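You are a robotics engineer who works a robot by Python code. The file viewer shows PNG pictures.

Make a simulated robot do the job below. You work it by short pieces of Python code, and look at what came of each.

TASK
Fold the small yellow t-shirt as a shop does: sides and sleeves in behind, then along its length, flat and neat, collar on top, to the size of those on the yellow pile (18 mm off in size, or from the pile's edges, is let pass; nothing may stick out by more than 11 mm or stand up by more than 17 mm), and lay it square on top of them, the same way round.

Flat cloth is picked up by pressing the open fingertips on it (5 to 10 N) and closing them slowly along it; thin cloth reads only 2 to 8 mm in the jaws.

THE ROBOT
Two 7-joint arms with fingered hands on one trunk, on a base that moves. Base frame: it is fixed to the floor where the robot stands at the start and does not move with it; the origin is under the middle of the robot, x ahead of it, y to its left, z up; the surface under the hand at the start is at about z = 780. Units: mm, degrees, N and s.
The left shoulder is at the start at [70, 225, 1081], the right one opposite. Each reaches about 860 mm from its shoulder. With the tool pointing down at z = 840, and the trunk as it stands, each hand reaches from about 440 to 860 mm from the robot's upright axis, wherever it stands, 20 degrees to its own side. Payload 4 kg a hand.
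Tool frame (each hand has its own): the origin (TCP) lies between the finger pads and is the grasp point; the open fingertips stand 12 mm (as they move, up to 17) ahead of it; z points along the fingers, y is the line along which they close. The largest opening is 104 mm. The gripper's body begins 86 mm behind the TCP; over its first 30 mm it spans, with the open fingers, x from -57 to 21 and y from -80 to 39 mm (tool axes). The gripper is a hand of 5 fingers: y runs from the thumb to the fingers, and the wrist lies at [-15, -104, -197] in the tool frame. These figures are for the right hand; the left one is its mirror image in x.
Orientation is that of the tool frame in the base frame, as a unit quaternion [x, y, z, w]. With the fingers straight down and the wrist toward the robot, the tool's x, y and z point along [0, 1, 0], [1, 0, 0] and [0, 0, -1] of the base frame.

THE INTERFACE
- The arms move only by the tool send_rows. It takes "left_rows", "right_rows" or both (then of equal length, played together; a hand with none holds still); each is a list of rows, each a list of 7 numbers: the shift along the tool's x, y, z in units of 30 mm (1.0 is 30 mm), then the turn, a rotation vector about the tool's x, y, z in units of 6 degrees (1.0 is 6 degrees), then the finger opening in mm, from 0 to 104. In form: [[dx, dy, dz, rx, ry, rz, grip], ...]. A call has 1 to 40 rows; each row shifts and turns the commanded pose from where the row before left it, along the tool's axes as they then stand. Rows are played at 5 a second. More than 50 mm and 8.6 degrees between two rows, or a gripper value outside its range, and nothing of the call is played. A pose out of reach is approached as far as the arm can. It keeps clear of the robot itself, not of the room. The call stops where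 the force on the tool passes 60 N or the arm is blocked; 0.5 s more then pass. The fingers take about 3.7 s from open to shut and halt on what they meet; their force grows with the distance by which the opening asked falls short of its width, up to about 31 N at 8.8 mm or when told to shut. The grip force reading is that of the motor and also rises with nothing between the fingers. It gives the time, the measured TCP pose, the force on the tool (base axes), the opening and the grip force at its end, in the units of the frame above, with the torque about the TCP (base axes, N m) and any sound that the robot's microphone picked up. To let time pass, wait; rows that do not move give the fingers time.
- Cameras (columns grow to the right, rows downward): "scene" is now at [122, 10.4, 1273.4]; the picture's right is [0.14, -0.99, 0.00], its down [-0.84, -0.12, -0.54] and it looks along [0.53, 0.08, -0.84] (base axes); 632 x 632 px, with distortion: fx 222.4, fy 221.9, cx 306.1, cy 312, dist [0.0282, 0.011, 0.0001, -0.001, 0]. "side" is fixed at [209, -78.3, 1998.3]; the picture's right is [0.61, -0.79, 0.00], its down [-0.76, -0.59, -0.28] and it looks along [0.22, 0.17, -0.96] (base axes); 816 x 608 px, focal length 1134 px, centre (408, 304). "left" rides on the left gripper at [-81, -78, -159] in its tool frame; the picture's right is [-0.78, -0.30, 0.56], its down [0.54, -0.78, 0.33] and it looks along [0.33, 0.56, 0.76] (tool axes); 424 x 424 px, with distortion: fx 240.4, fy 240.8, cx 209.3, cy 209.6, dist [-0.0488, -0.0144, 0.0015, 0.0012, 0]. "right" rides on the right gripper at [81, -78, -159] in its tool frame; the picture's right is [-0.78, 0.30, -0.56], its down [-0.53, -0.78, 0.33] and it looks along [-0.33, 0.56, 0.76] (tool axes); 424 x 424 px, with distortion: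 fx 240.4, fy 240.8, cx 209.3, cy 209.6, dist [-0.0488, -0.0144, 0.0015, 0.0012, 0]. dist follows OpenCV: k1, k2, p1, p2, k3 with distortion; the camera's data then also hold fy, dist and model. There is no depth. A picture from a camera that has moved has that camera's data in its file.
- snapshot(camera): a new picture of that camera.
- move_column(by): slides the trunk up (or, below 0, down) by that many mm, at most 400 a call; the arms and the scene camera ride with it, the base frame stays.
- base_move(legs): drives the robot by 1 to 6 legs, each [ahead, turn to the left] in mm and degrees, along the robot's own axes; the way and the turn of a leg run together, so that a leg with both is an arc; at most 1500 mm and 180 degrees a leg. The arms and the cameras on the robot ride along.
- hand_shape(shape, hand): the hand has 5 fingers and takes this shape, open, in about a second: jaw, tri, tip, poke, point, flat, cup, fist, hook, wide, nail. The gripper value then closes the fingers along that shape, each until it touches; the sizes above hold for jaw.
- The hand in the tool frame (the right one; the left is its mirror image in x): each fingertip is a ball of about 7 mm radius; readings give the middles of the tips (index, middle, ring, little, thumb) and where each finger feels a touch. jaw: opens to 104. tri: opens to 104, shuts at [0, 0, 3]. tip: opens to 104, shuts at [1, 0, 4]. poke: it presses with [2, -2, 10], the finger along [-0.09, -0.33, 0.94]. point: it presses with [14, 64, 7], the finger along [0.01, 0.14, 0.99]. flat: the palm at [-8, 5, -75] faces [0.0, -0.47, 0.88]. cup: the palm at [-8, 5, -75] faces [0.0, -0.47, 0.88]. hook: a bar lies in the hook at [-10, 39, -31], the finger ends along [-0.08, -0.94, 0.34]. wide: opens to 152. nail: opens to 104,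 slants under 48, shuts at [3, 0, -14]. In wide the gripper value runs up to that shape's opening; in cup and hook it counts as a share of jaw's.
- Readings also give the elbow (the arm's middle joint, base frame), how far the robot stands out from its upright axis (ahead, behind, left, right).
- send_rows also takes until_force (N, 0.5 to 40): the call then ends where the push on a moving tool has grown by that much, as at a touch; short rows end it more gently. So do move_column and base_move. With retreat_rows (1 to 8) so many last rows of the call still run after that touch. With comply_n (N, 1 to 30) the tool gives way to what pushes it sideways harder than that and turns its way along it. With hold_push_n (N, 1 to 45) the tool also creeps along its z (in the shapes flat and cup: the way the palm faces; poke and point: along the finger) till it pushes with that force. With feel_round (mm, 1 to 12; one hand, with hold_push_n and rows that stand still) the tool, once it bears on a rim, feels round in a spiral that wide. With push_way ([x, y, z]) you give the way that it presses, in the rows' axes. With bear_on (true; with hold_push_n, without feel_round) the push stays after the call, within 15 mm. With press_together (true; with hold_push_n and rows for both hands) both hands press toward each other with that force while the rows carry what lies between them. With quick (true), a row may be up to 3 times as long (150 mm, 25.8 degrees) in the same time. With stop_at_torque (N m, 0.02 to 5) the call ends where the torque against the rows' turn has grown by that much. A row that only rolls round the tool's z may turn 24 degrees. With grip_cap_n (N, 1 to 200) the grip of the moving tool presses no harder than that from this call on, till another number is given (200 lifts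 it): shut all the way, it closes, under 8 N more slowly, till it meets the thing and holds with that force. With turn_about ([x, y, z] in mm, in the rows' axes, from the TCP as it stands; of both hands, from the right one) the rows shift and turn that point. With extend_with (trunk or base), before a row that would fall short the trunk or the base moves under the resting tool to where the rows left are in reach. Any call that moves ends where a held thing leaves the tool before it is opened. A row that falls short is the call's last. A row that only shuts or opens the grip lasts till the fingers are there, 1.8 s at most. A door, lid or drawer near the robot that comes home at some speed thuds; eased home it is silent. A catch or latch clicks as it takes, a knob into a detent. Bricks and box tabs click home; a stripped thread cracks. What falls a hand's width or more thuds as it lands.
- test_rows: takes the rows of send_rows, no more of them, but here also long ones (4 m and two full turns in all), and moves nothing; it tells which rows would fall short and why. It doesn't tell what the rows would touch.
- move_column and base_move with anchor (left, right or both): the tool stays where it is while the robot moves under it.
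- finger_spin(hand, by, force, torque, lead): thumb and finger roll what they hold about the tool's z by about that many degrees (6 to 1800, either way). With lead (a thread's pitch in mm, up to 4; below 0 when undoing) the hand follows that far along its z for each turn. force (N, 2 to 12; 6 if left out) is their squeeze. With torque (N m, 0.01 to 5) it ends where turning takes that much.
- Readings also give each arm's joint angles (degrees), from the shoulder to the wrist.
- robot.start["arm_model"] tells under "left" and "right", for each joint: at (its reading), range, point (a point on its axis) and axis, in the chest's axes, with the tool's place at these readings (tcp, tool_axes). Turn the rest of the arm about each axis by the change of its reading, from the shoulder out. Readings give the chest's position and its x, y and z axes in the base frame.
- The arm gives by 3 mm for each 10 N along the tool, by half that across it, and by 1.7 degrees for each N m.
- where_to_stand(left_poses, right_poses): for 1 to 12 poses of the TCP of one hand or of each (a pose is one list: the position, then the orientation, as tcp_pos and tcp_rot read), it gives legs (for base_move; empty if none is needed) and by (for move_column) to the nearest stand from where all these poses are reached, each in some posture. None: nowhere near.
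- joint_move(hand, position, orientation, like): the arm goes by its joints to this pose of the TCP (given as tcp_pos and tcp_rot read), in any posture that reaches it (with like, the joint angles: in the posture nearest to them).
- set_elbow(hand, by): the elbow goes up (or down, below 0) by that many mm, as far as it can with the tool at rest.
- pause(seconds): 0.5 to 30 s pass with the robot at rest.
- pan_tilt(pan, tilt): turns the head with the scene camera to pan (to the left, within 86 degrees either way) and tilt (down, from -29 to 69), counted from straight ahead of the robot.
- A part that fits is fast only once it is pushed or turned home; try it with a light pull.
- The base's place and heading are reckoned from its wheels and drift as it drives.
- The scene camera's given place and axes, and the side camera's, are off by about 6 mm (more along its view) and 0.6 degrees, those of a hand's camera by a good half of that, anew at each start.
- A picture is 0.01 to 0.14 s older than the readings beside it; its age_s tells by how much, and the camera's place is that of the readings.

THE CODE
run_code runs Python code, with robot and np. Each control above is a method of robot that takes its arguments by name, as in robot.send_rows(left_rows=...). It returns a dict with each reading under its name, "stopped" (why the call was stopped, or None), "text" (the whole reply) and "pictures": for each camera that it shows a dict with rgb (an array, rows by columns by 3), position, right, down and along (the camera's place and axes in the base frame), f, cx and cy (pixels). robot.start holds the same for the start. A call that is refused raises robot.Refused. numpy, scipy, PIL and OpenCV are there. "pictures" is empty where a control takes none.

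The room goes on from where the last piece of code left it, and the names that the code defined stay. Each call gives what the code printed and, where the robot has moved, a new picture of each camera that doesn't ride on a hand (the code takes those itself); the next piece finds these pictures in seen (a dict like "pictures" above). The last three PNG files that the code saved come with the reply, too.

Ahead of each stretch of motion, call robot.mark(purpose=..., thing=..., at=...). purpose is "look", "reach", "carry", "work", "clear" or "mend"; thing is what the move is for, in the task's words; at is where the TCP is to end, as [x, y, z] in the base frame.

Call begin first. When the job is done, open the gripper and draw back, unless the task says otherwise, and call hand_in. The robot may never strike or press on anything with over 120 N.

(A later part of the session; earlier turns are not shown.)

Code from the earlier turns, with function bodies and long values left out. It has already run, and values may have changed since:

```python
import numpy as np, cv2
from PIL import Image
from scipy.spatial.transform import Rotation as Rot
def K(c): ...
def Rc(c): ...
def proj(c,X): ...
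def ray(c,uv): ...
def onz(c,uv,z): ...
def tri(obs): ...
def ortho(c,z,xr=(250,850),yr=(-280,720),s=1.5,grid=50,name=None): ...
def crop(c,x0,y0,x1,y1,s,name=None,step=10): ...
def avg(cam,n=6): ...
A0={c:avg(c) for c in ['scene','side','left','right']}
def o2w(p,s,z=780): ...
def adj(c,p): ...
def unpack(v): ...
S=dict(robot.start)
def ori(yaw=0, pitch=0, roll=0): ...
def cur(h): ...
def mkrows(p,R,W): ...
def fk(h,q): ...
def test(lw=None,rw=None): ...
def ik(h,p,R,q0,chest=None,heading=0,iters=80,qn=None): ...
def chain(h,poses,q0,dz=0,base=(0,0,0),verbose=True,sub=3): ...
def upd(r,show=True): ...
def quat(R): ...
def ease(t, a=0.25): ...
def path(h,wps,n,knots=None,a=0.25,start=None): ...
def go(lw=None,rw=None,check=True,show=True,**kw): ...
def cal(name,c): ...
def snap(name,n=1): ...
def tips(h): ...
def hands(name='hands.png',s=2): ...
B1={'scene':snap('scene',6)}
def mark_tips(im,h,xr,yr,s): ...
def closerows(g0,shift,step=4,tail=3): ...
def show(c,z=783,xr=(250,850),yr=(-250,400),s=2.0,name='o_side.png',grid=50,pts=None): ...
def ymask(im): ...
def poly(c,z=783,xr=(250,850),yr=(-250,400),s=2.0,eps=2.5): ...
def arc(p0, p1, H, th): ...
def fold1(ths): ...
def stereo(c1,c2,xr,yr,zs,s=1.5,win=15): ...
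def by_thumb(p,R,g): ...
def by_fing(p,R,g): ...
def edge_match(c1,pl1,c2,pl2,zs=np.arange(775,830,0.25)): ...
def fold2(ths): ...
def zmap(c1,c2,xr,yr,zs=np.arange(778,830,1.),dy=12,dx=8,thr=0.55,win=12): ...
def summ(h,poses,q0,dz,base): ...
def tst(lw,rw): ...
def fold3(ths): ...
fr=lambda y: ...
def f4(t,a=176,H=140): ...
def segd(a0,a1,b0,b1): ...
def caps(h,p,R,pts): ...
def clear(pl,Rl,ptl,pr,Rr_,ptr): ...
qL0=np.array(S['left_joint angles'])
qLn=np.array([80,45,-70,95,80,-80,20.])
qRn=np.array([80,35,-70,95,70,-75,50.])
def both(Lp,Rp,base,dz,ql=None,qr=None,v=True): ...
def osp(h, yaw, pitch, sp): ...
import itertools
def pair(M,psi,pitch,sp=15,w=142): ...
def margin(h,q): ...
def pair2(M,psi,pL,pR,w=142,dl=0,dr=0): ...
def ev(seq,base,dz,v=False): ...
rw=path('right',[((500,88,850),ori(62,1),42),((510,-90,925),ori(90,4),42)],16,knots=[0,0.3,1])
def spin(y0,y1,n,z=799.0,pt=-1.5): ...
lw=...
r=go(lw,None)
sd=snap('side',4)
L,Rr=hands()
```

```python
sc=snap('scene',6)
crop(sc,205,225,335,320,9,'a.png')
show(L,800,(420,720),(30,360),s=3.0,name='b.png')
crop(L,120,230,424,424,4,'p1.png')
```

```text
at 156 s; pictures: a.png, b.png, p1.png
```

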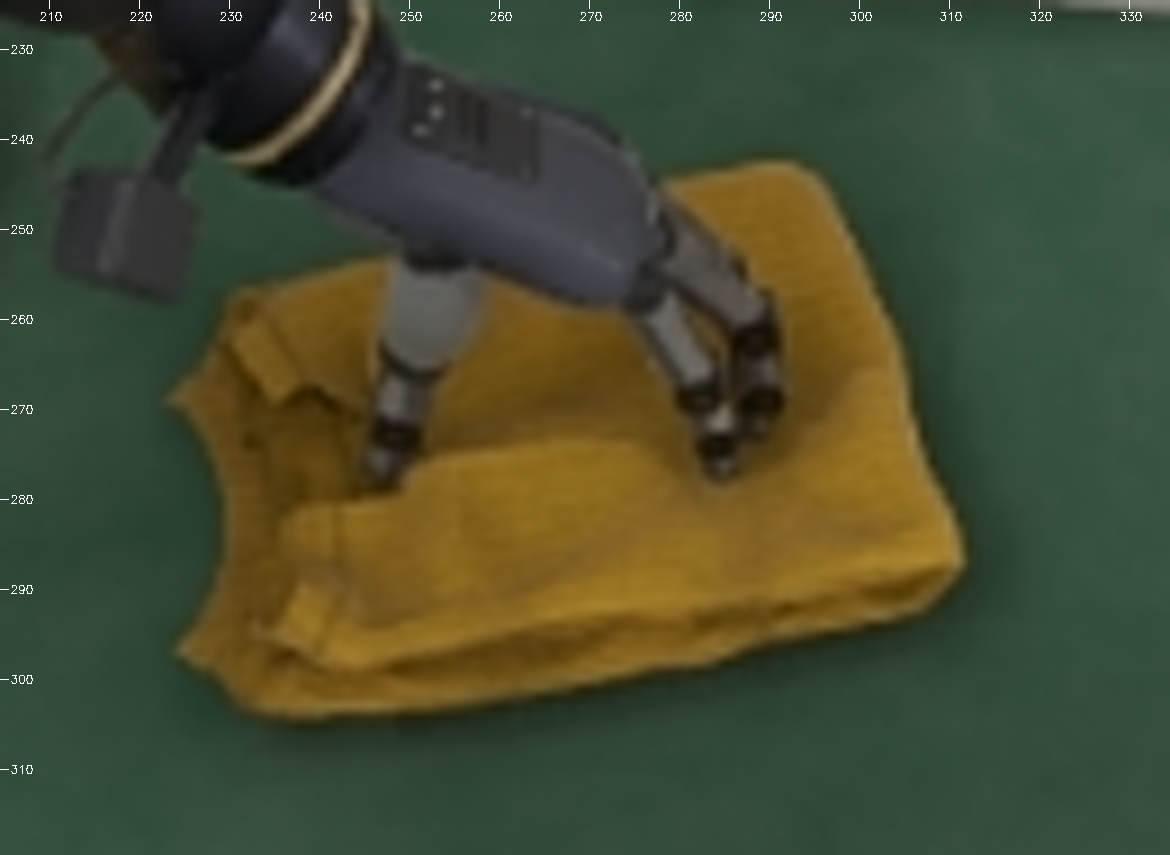

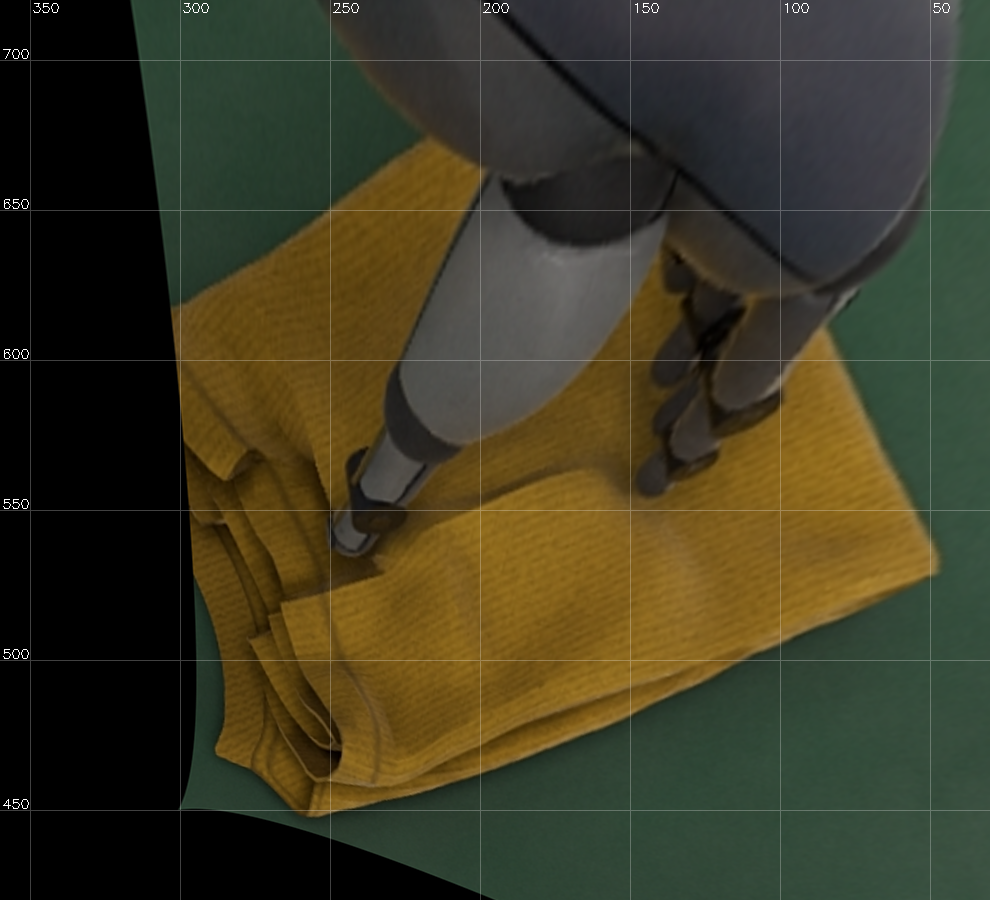

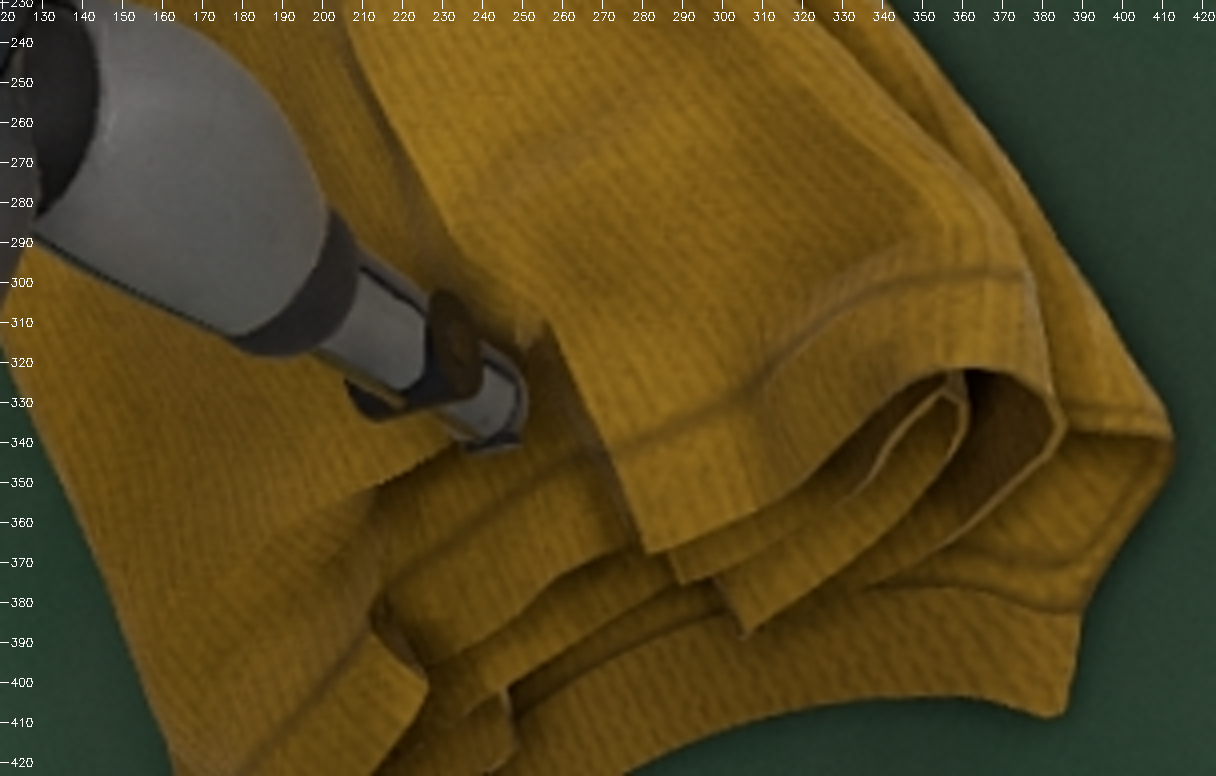

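```python
crop(sd,275,130,400,290,6,'a.png')
print(onz(L,(385,408),787),onz(L,(412.5,339),795),onz(L,(389,382),790))
print(onz(sc,(222.7,269),787),onz(sc,(224.2,297.2),787))
```

```text
[469.55260718 292.12550625 787.        ] [447.75636088 258.31636225 795.        ] [464.46317597 278.44473538 790.        ]
[569.38813631 335.89410777 787.        ] [465.51937764 293.9597723  787.        ]
at 156 s; pictures: a.png
```

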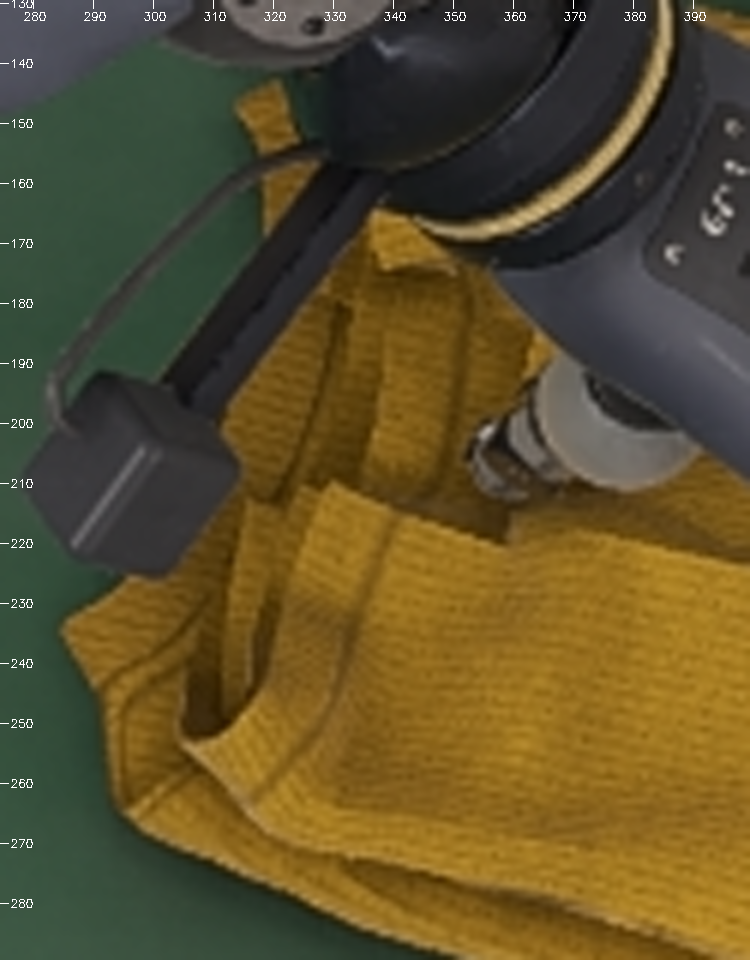

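```python
piv=np.array([573,137,0.]); p0=np.array([557.1,187.3,799.2])
def back(a): 
    Rz=Rot.from_euler('z',-a,degrees=True).as_matrix(); return (piv+Rz@(p0-piv),ori(-75-a,-1.5),104)
robot.mark(purpose='mend',thing='yellow t-shirt',at=back(18)[0].round().tolist())
r=go([back(a) for a in (1,3,5.5,8,10,11)],None)
sd=snap('side',4); show(sd,805,(380,780),(-50,450),s=2.0,name='a.png'); L=snap('left',3); crop(L,100,100,424,424,3,'b.png')
sc=snap('scene',6); crop(sc,205,225,335,320,9,'p1.png')
print(tips('left'))
```

```text
t 157.9 stopped: None chest [-0.3, -0.3, 1110.9]
   left [566.9, 188.6, 800.9] [-2.7, -0.7, 6.4] 101.0 0.0 [68.7, 44.2, -75.4, 78.6, 105.6, -66.4, -60.2]
   right [510.0, -91.1, 922.4] [-0.3, 1.1, 0.3] 40.8 0.0 [79.4, 43.5, -75.3, 96.8, 109.5, -66.1, -42.1]
[[563.42311926 139.57578003 793.82701215]
 [582.02252708 130.79176871 795.08127427]
 [599.2648693  132.14852877 799.80153241]
 [613.6828733  136.26242078 817.70061208]
 [562.85956616 248.49171368 800.66015243]]
at 158 s; pictures: scene, side, a.png, b.png, p1.png
```

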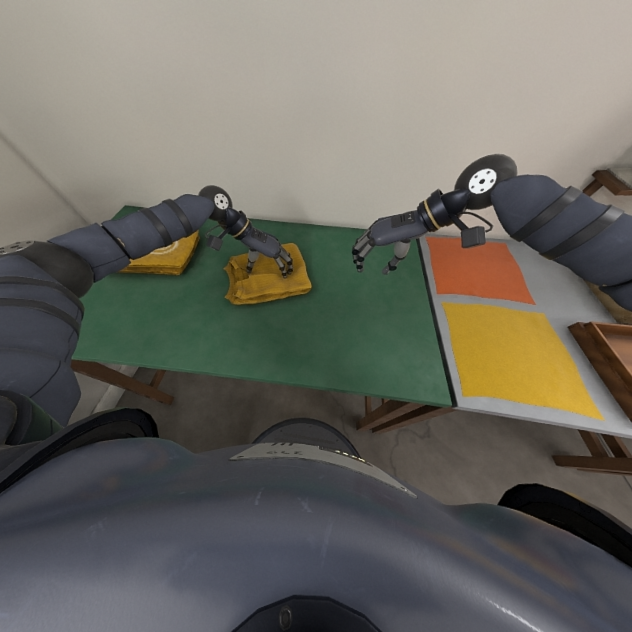

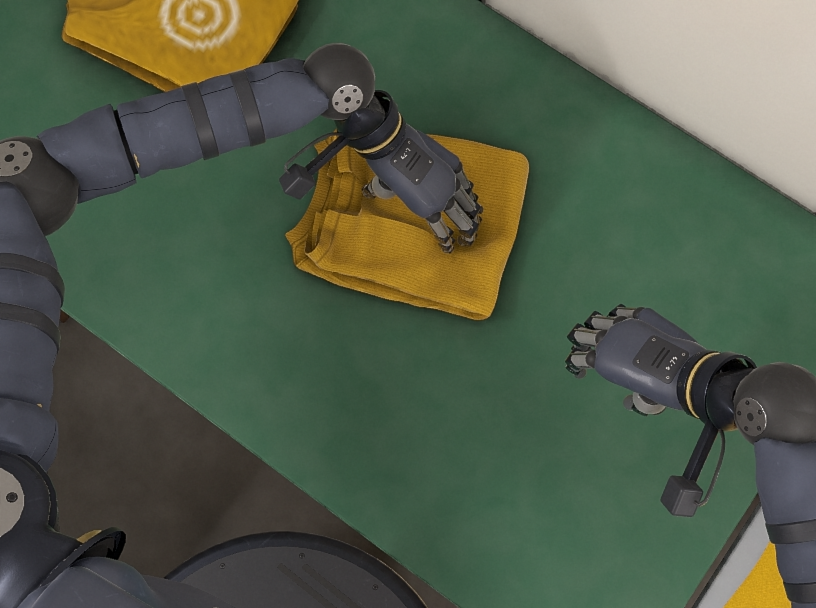

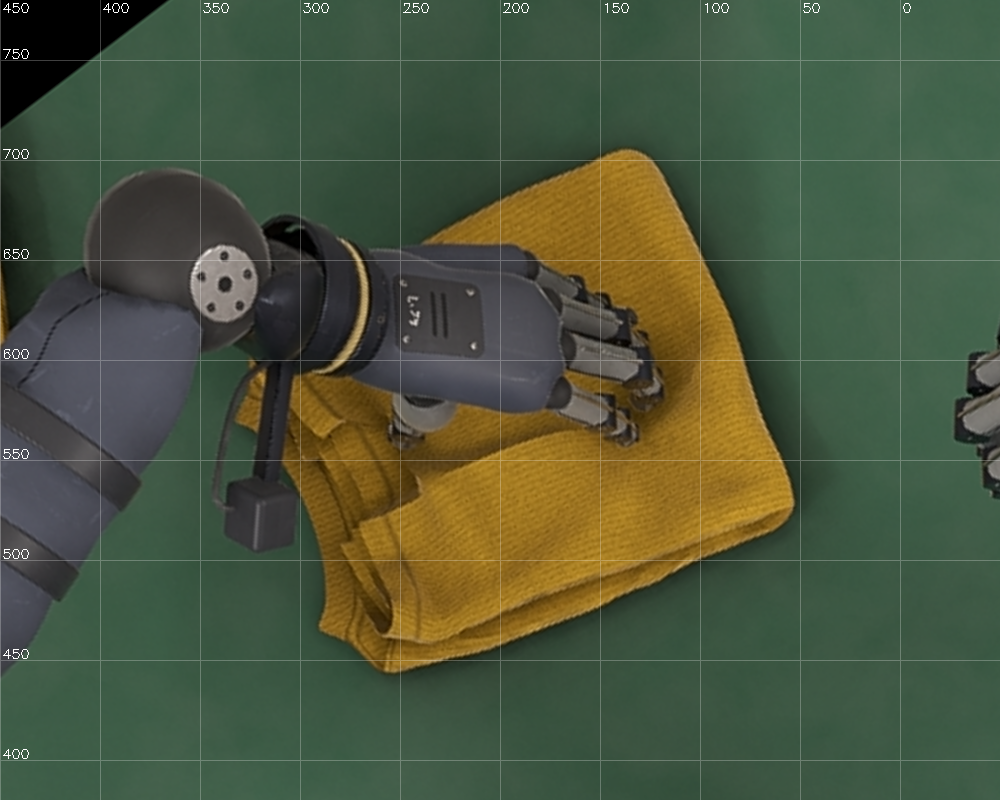

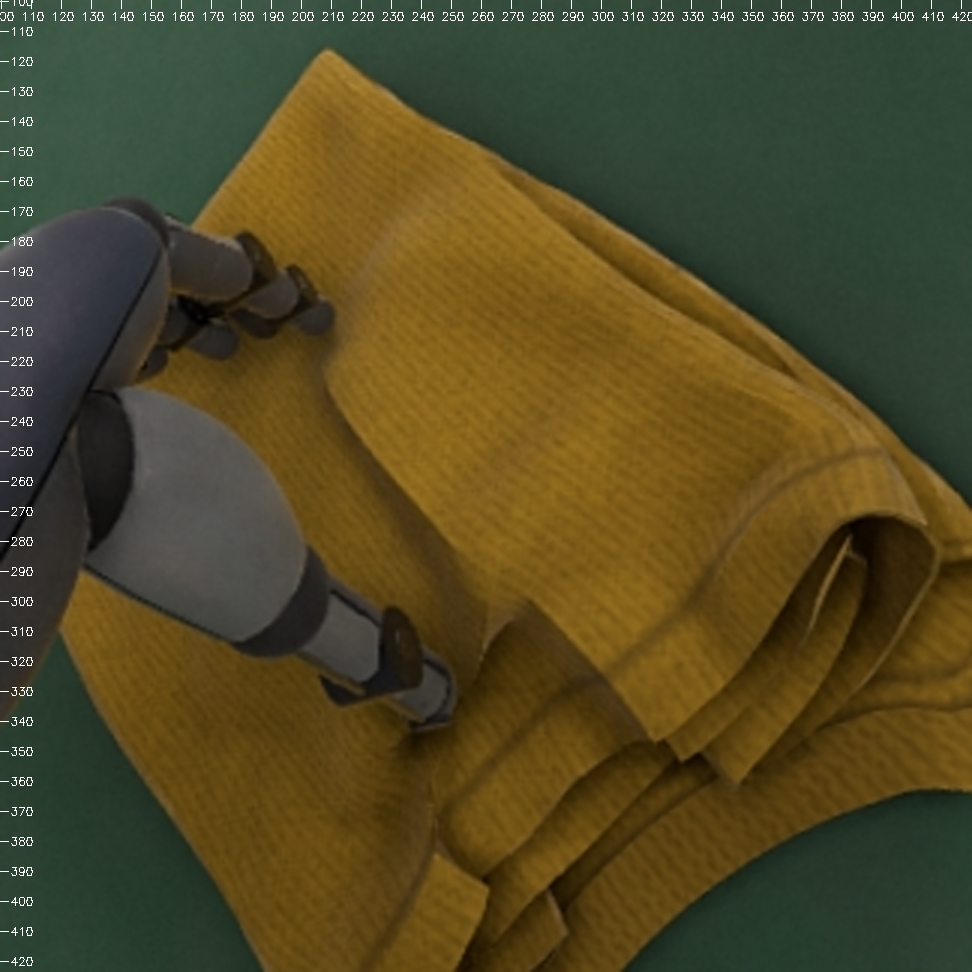

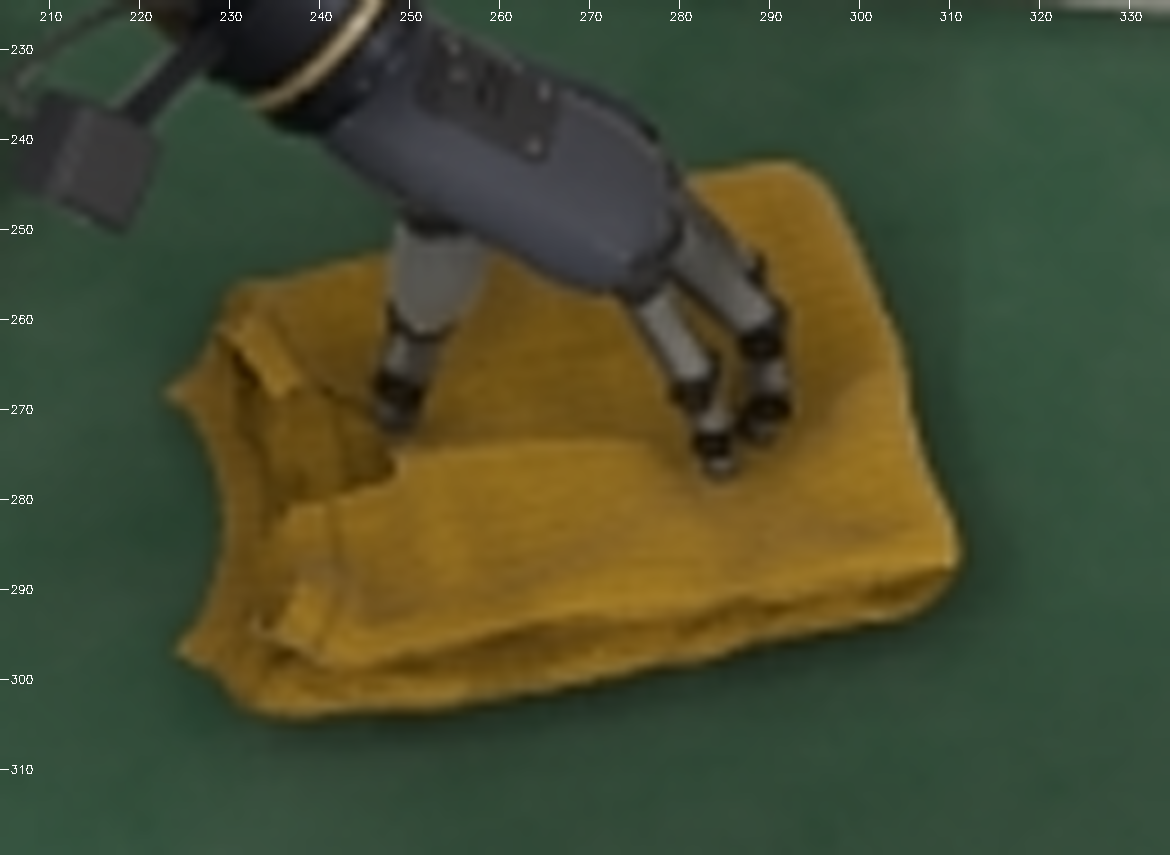

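```python
def pairG(M,psi,pL,pR,yL=0,yR=0,sL=0,sR=0,w=142):
    u=np.array([-np.sin(np.radians(psi)),np.cos(np.radians(psi)),0]); M=np.array(M,float)
    return (M+u*w/2,osp('left',psi+yL,pL,sL)),(M-u*w/2,osp('right',psi+yR,pR,sR))
def evG(seq,base,dz,ql,qr,v=False):
    worst=99;err=0;ymax=0;cl=99
    for P_ in seq:
        a,b,c=both(*P_,base,dz,ql,qr,v=v); ql,qr=a[0],b[0]
        err=max(err,a[1]+3*a[2],b[1]+3*b[2]); worst=min(worst,margin('left',ql).min(),margin('right',qr).min()); ymax=max(ymax,a[3][3][1]); cl=min(cl,c[0])
    return (round(float(err),1),-round(worst),base,dz,round(ymax),cl),ql,qr
def best(seq,grid,ql,qr,n=6):
    res=sorted([evG(seq,g[:3],g[3],ql,qr)[0] for g in grid],key=lambda r:(max(r[0],1),r[1]))
    for r_ in res[:n]: print(r_)
    evG(seq,res[0][2],res[0][3],ql,qr,True)
LAY=[((626,440,1075),),((615,520,990),),((590,662,832),)]
print('E1 asym')
seq=[pairG(m[0],100,p,p,0,0,22,8) for m,p in zip(LAY,(-30,-35,-38))]
best(seq,list(itertools.product((50,90),(430,480,530),(10,20,30),(30,100))),qLn+[0,0,0,0,0,0,100],qRn-[0,0,0,0,0,0,60])
print('E3')
qLf=np.array([80,45,-70,95,-80,80,100.])
seq=[pairG(m[0],100,pl_,pr_,180,0) for m,pl_,pr_ in zip(LAY,(5,22,42),(-8,-22,-40))]
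best(seq,list(itertools.product((20,60),(430,480,530),(10,20,30,40),(30,100))),qLf,qRn-[0,0,0,0,0,0,60])
print('S3')
seq=[pairG((533,280,797),-67,-8,8,180,0),pairG((540,300,1075),-67,0,0,180,0)]
best(seq,list(itertools.product((20,60),(430,480,530),(-20,-35,-50),(30,100))),np.array([80,45,-70,95,-80,80,0.]),qRn+[0,0,0,0,0,0,60])
```

```text
E1 asym
(10.8, 0, (50, 430, 30), 30, 891, 17)
(13.4, 0, (90, 430, 30), 30, 761, 17)
(19.1, 0, (90, 480, 30), 30, 739, 17)
(19.6, 0, (50, 430, 30), 100, 859, 17)
(23.1, 0, (50, 480, 20), 30, 790, 17)
(27.4, 0, (50, 530, 20), 30, 775, 17)
(50, 430, 30) 30 L [119 -22 -88  65  99 -94 170] 0.1 el [ 294  666 1257] R [ 108   37  -89   58  106 -107  -40] 0.0 el [ 541  245 1197] (17, 'cam', 'cam')
(50, 430, 30) 30 L [ 127  -10 -113   88  112  -64  172] 0.1 el [ 261  726 1300] R [103  25 -99  54 108 -97 -36] 0.0 el [ 544  312 1179] (17, 'cam', 'cam')
(50, 430, 30) 30 L [  91   18 -104  101   71  -70  172] 0.1 el [ 234  891 1110] R [  85  -10 -101    8  103  -87  -48] 10.8 el [ 463  496 1080] (17, 'cam', 'cam')
E3
(0.0, -13, (60, 530, 20), 100, 955, 55)
(0.1, -12, (60, 430, 30), 30, 877, 55)
(0.5, -12, (60, 430, 30), 100, 847, 55)
(0.0, -12, (60, 530, 20), 30, 986, 55)
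(0.2, -11, (60, 480, 20), 30, 949, 55)
(0.0, -6, (60, 480, 30), 100, 889, 55)
(60, 530, 20) 100 L [ 95 -10 -82  69 -72  60 156] 0.0 el [ 375  802 1214] R [ 86  49 -64  75 105 -94 -51] 0.0 el [ 499  196 1174] (55, 'hand', 'cam')
(60, 530, 20) 100 L [ 78  12 -82  87 -69  43 141] 0.0 el [ 334  918 1114] R [ 86  37 -78  76  95 -88 -42] 0.0 el [ 523  264 1167] (58, 'hand', 'cam')
(60, 530, 20) 100 L [ 43  25 -62  74 -50  58  88] 0.0 el [208 955 962] R [ 78   1 -92  41  81 -82 -39] 0.0 el [ 500  468 1110] (58, 'hand', 'hand')
S3
(0.0, -1, (60, 430, -35), 100, 518, 20)
(0.1, 0, (20, 430, -35), 100, 508, 5)
(0.1, 0, (20, 480, -35), 100, 504, -5)
(0.1, 0, (20, 480, -50), 100, 515, 16)
(0.1, 0, (20, 530, -50), 100, 514, 10)
(0.1, 0, (60, 430, -20), 100, 504, -5)
(60, 430, -35) 100 L [  79   28 -104   75  -86   97   16] 0.0 el [ 566  518 1119] R [  73  -11 -112   88   43 -105  138] 0.0 el [ 285   99 1082] (58, 'hand', 'cam')
(60, 430, -35) 100 L [ 121   24 -126   76  -51  114    8] 0.0 el [ 536  515 1330] R [ 117   -9  -97   93   89 -102  130] 0.0 el [ 265   99 1327] (20, 'fore', 'cam')
at 158 s; pictures: none, as the robot has not moved
```

```python
qLs=np.array([79,28,-104,75,94,-97,-160.]);qRs=np.array([73,-11,-112,88,43,-105,138.])
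for base in [(60,430),(40,460)]:
  for dz in (60,130):
    print('--- grasp',base,dz)
    for hd in (-25,-35,-45): both(*pairG((533,280,797),-67,-8,8,180,0),base+(hd,),dz,qLs,qRs)
print('--- lay')
seq=[pairG(m[0],100,pl_,pr_,180,0) for m,pl_,pr_ in zip(LAY,(5,22,42),(-8,-22,-40))]
for base in [(60,430),(40,460)]:
  for dz in (60,130):
    for hd in (20,25,30,35): print(evG(seq,base+(hd,),dz,qL0,qRn-[0,0,0,0,0,0,60])[0])
```

```text
--- grasp (60, 430) 60
(60, 430, -25) 60 L [  85   13 -107   66   99 -100 -169] 0.0 el [ 535  515 1106] R [  86   -3 -116  100   58 -105  150] 0.0 el [ 340   92 1109] (58, 'hand', 'cam')
(60, 430, -35) 60 L [  86   29 -108   79   99  -98 -163] 0.0 el [ 571  521 1113] R [  82  -12 -112   92   52 -105  141] 0.0 el [ 296   97 1088] (58, 'hand', 'cam')
(60, 430, -45) 60 L [  86   45 -108   90   98  -96 -158] 0.0 el [ 598  522 1117] R [  75  -20 -108   84   42 -106  129] 0.1 el [ 249  108 1054] (58, 'hand', 'cam')
--- grasp (60, 430) 130
(60, 430, -25) 130 L [  75   10 -105   58   90  -97 -172] 1.2 el [ 521  505 1124] R [  73   -3 -116   92   46 -104  147] 0.0 el [ 326   96 1108] (58, 'hand', 'cam')
(60, 430, -35) 130 L [  77   26 -107   72   94  -93 -165] 0.0 el [ 562  508 1139] R [  69  -11 -113   84   39 -104  137] 0.0 el [ 278  105 1089] (58, 'hand', 'cam')
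(60, 430, -45) 130 L [  77   42 -107   83   93  -91 -160] 0.0 el [ 591  509 1146] R [  61  -19 -109   76   29 -103  125] 0.0 el [ 227  124 1059] (58, 'hand', 'cam')
--- grasp (40, 460) 60
(40, 460, -25) 60 L [  80    7  -99   55   90 -104 -172] 9.5 el [ 502  518 1082] R [  86    1 -115   98   55 -103  145] 0.0 el [ 312  100 1108] (40, 'fore', 'cam')
(40, 460, -35) 60 L [  85   23 -107   68   99  -99 -168] 0.0 el [ 543  517 1108] R [  82   -9 -112   90   50 -102  136] 0.0 el [ 269  109 1088] (58, 'hand', 'cam')
(40, 460, -45) 60 L [  85   40 -107   80   99  -97 -162] 0.0 el [ 574  521 1114] R [  75  -18 -107   81   41 -102  125] 0.0 el [ 224  125 1058] (58, 'hand', 'cam')
--- grasp (40, 460) 130
(40, 460, -25) 130 L [  76    5 -105   50   90  -95 -172] 19.8 el [ 491  507 1125] R [  74    1 -115   90   44 -102  142] 0.0 el [ 299  106 1110] (54, 'fore', 'cam')
(40, 460, -35) 130 L [  77   20 -106   60   94  -95 -171] 0.1 el [ 531  503 1133] R [  70   -9 -112   82   38 -100  133] 0.0 el [ 254  119 1093] (58, 'hand', 'cam')
(40, 460, -45) 130 L [  77   36 -106   73   94  -92 -165] 0.0 el [ 566  507 1142] R [  63  -18 -108   73   29  -99  122] 0.0 el [ 207  142 1067] (58, 'hand', 'cam')
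--- lay
(28.1, -1, (60, 430, 20), 60, 874, 55)
(10.9, -6, (60, 430, 25), 60, 861, 55)
(0.1, -12, (60, 430, 30), 60, 848, 55)
(0.1, -5, (60, 430, 35), 60, 833, 55)
(39.4, -1, (60, 430, 20), 130, 860, 55)
(22.3, -5, (60, 430, 25), 130, 846, 55)
(5.3, -6, (60, 430, 30), 130, 832, 55)
(0.1, -6, (60, 430, 35), 130, 817, 55)
(22.4, -4, (40, 460, 20), 60, 887, 55)
(5.1, -6, (40, 460, 25), 60, 875, 55)
(0.1, -5, (40, 460, 30), 60, 861, 55)
(8.5, 0, (40, 460, 35), 60, 851, 55)
(33.8, -4, (40, 460, 20), 130, 863, 55)
(16.6, -6, (40, 460, 25), 130, 850, 55)
(0.5, -6, (40, 460, 30), 130, 835, 55)
(4.0, 0, (40, 460, 35), 130, 825, 55)
at 158 s; pictures: none, as the robot has not moved
```

```python
def tobody(P_,base,dz,dz_now=30):
    Rz=Rot.from_euler('z',-base[2],degrees=True).as_matrix()
    return [(Rz@(np.array(p,float)-[base[0],base[1],0])-[0,0,dz-dz_now],Rz@R,0) for p,R in P_]
B0=(60,430,-40);B1_=(60,430,30);DZ=90
W=[]
pL,RL=cur('left');pR,RR=cur('right')
W.append([(pL+[0,0,90],ori(-100,-8),0),(pR,ori(60,4),0)])
W.append([(np.array([560,230,900.]),ori(-155,-12),0),(np.array([450,0,900.]),ori(10,4),0)])
for M,psi,a,b in [((533,280,880),-67,-8,8),((533,280,797),-67,-8,8),((533,280,930),-62,-8,2),((540,250,1075),-45,-8,0)]:
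    W.append(tobody(pairG(M,psi,a,b,180,0),B0,DZ))
for M,psi,hd in [((560,300,1075),0,-20),((560,300,1075),50,5)]:
    W.append(tobody(pairG(M,psi,0,-4,180,0),(60,430,hd),DZ))
for m,a,b in zip(LAY,(5,22,42),(-8,-22,-40)):
    W.append(tobody(pairG(m[0],100,a,b,180,0),B1_,DZ))
for w in W: print(np.round(w[0][0]),np.round(w[1][0]))
t=test([w[0] for w in W],[w[1] for w in W]); print(t['text'])
```

```text
[567. 189. 891.] [510. -91. 922.]
[560. 230. 900.] [450.   0. 900.]
[491. 252. 820.] [427. 126. 820.]
[491. 252. 737.] [427. 126. 737.]
[485. 255. 870.] [432. 123. 870.]
[ 490.  241. 1015.] [ 477.  100. 1015.]
[ 490.  116. 1015.] [ 539.  -18. 1015.]
[ 437. -123. 1015.] [ 537. -223. 1015.]
[ 428. -250. 1015.] [ 562. -299. 1015.]
[ 459. -175.  930.] [ 592. -224.  930.]
[508. -40. 772.] [642. -88. 772.]
every row is in reach
left fingertips at the last pose, as now bent (base frame): [[488.0, -73.0, 796.0], [502.0, -86.0, 803.0], [519.0, -89.0, 806.0], [538.0, -80.0, 817.0], [522.0, 3.0, 726.0]]
right fingertips at the last pose, as now bent (base frame): [[642.0, -69.0, 750.0], [659.0, -74.0, 750.0], [675.0, -77.0, 753.0], [693.0, -73.0, 761.0], [634.0, -111.0, 788.0]]
at 158 s; pictures: scene, side
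```

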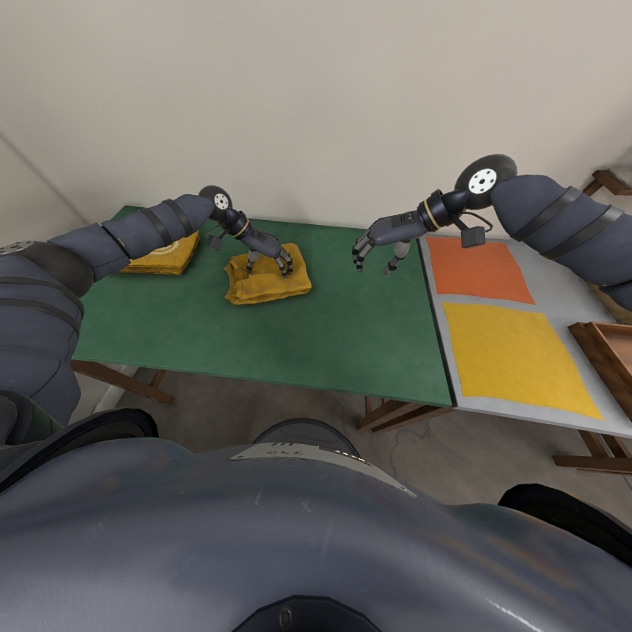

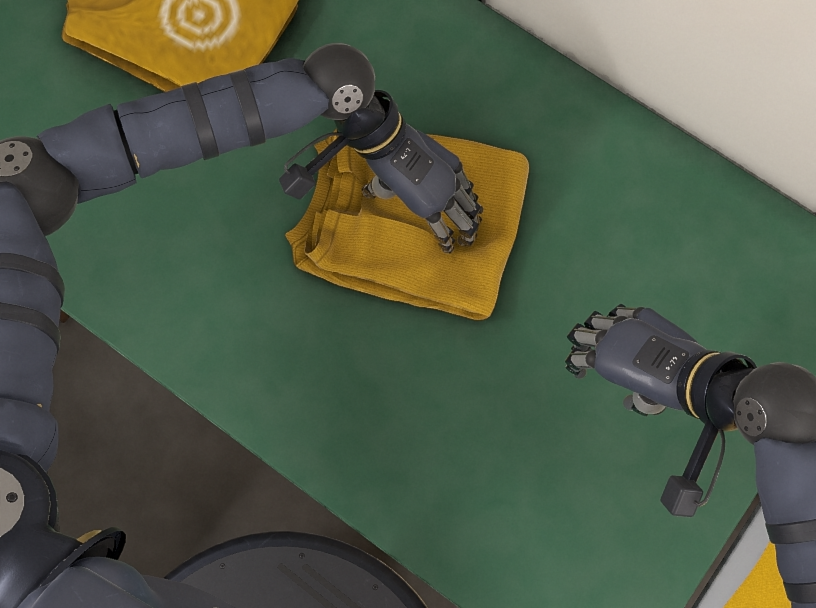

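```python
lw=path('left',[((566,190,850),ori(-92,-4),104),((545,230,895),ori(-150,-10),60),((495,262,900),ori(-205,-10),42)],28,knots=[0,0.17,0.58,1],a=0.18)
rw=path('right',[((490,-60,920),ori(70,4),42),((450,20,910),ori(20,6),42),((430,110,900),ori(-25,8),42)],28,knots=[0,0.17,0.58,1],a=0.18)
tst(lw,rw)
robot.mark(purpose='reach',thing='yellow t-shirt',at=[598,308,950])
r=go(lw,rw)
L,Rr=hands(); print(S['stands out'],S['left_elbow'],S['right_elbow'])
```

```text
every row is in reach
t 164.1 stopped: None chest [0.3, 0.3, 1111.3]
   left [496.2, 262.9, 897.6] [2.1, 0.4, 1.0] 42.7 0.0 [98.0, 41.6, -102.0, 89.5, 106.2, -109.0, -157.1]
   right [431.0, 110.2, 899.8] [-0.5, 0.4, -0.5] 40.8 0.0 [90.3, -10.5, -95.6, 99.2, 55.7, -115.2, 128.7]
[620.0, 270.0, 500.0, 310.0] [328.0, 430.0, 1143.0] [391.1, -145.0, 1111.0]
at 164 s; pictures: scene, side, hands.png
```

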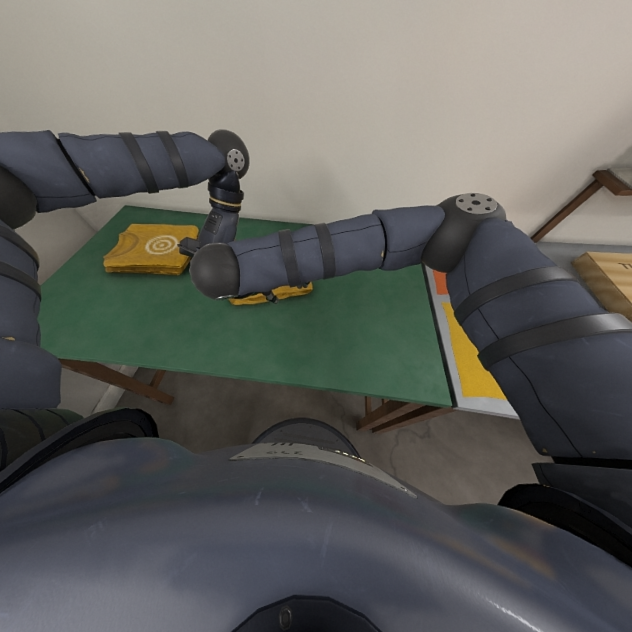

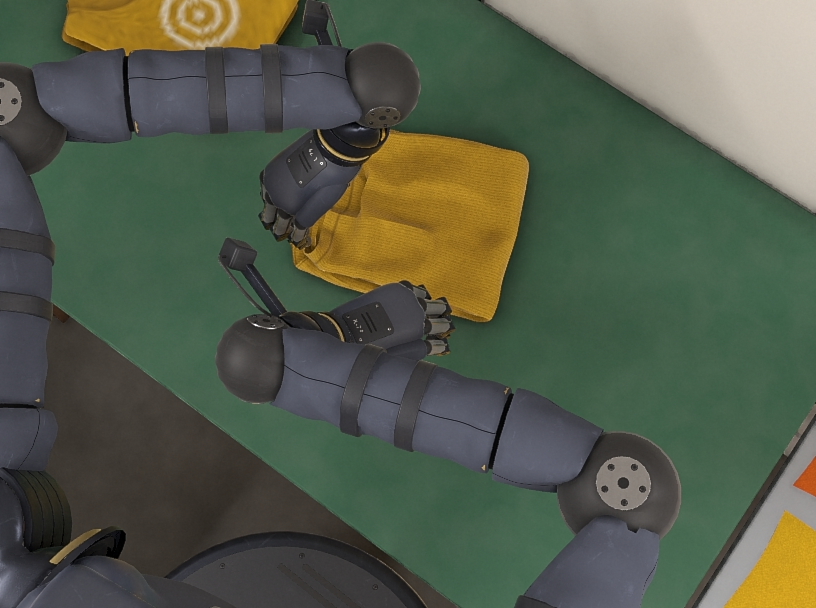

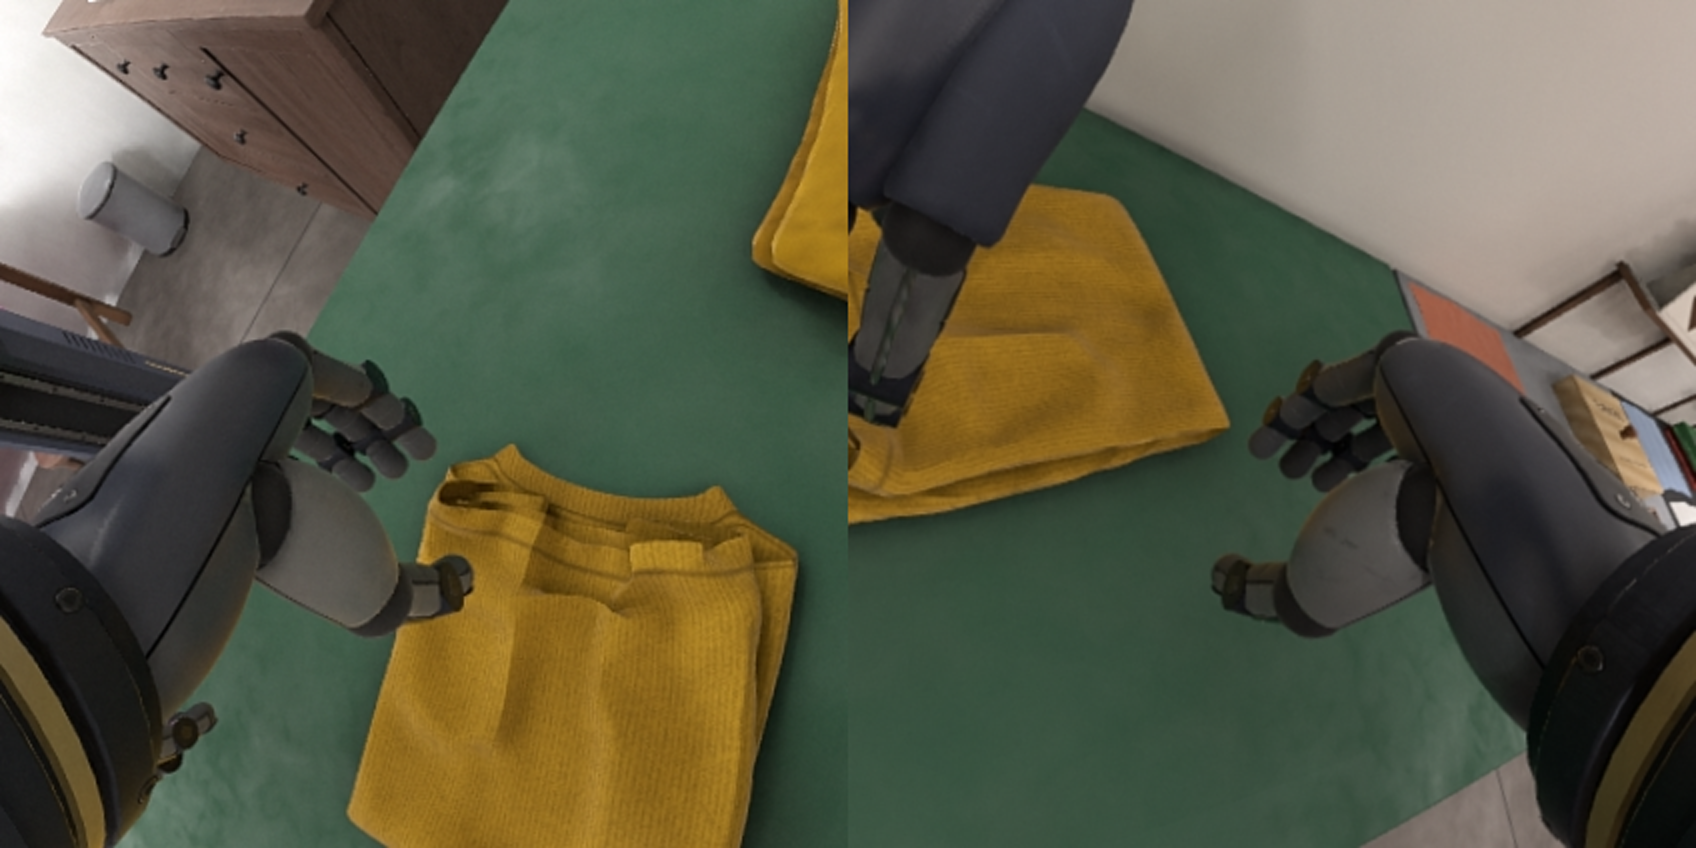

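```python
L1=L; R1=Rr
crop(L,0,0,270,200,5,'a.png')
for uv in [(100,72.5),(150,95),(187,109)]: print('floor',uv,onz(L,uv,0).round())
print('bin',onz(L,(88,118),0).round())
for uv in [(22,17),(160,12),(150,27),(207,70),(165,8),(254,0)]:
    d=ray(L,uv); print(uv,L['position'].round(),d.round(3))
print('table edge',onz(L,(157,165),781).round(),onz(L,(254,2),781).round())
```

```text
floor (100, 72.5) [-1926.   573.     0.]
floor (150, 95) [-1045.   570.     0.]
floor (187, 109) [-629.  587.    0.]
bin [-1691.   160.     0.]
(22, 17) [ 578.  314. 1068.] [-0.986  0.1   -0.134]
(160, 12) [ 578.  314. 1068.] [-0.833  0.362 -0.419]
(150, 27) [ 578.  314. 1068.] [-0.85   0.309 -0.426]
(207, 70) [ 578.  314. 1068.] [-0.718  0.317 -0.619]
(165, 8) [ 578.  314. 1068.] [-0.824  0.38  -0.421]
(254, 0) [ 578.  314. 1068.] [-0.629  0.55  -0.549]
table edge [262. 280. 781.] [252. 598. 781.]
at 164 s; pictures: a.png
```

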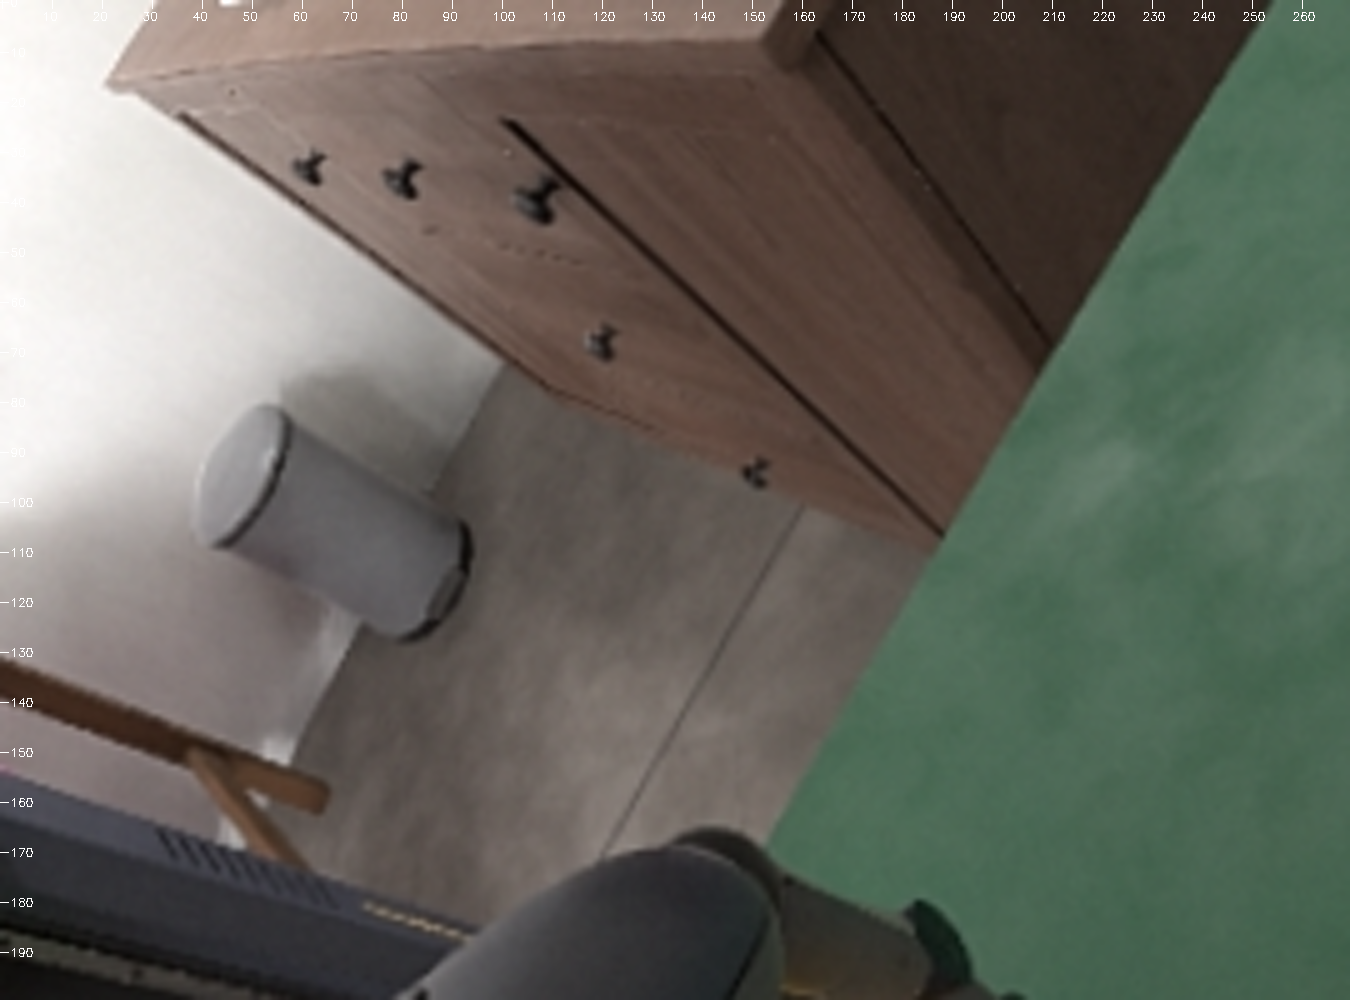

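```python
for uv in [(110,78),(130,87.5),(160,101),(186,110)]: print('floor',uv,onz(L,uv,0).round())
ims=[]
for k in B1: 
    print(k,B1[k]['position'].round(),B1[k]['along'].round(2),B1[k]['rgb'].shape)
for k in A0: print('A0',k,A0[k]['position'].round())
Image.fromarray(cv2.resize(np.hstack([B1['left']['rgb'],B1['right_pile']['rgb'],B1['right_pile2']['rgb']]),None,fx=1.4,fy=1.4)).save('a.png')
Image.fromarray(cv2.resize(A0['scene']['rgb'],None,fx=1.6,fy=1.6)).save('b.png')
```

```text
floor (110, 78) [-1699.   563.     0.]
floor (130, 87.5) [-1331.   559.     0.]
floor (160, 101) [-907.  561.    0.]
floor (186, 110) [-632.  579.    0.]
scene [ 124.   12. 1466.] [ 0.54  0.07 -0.84] (632, 632, 3)
left [227. 104. 972.] [ 0.55  0.34 -0.76] (424, 424, 3)
side [ 210.  -79. 2000.] [ 0.22  0.17 -0.96] (608, 816, 3)
right_pile [ 399.  128. 1097.] [ 0.4   0.34 -0.85] (424, 424, 3)
right_pile2 [396. 215. 994.] [ 0.41  0.24 -0.88] (424, 424, 3)
A0 scene [ 122.   10. 1273.]
A0 side [ 209.  -78. 1998.]
A0 left [ 413.  163. 1207.]
A0 right [ 478. -128. 1188.]
at 164 s; pictures: a.png, b.png
```

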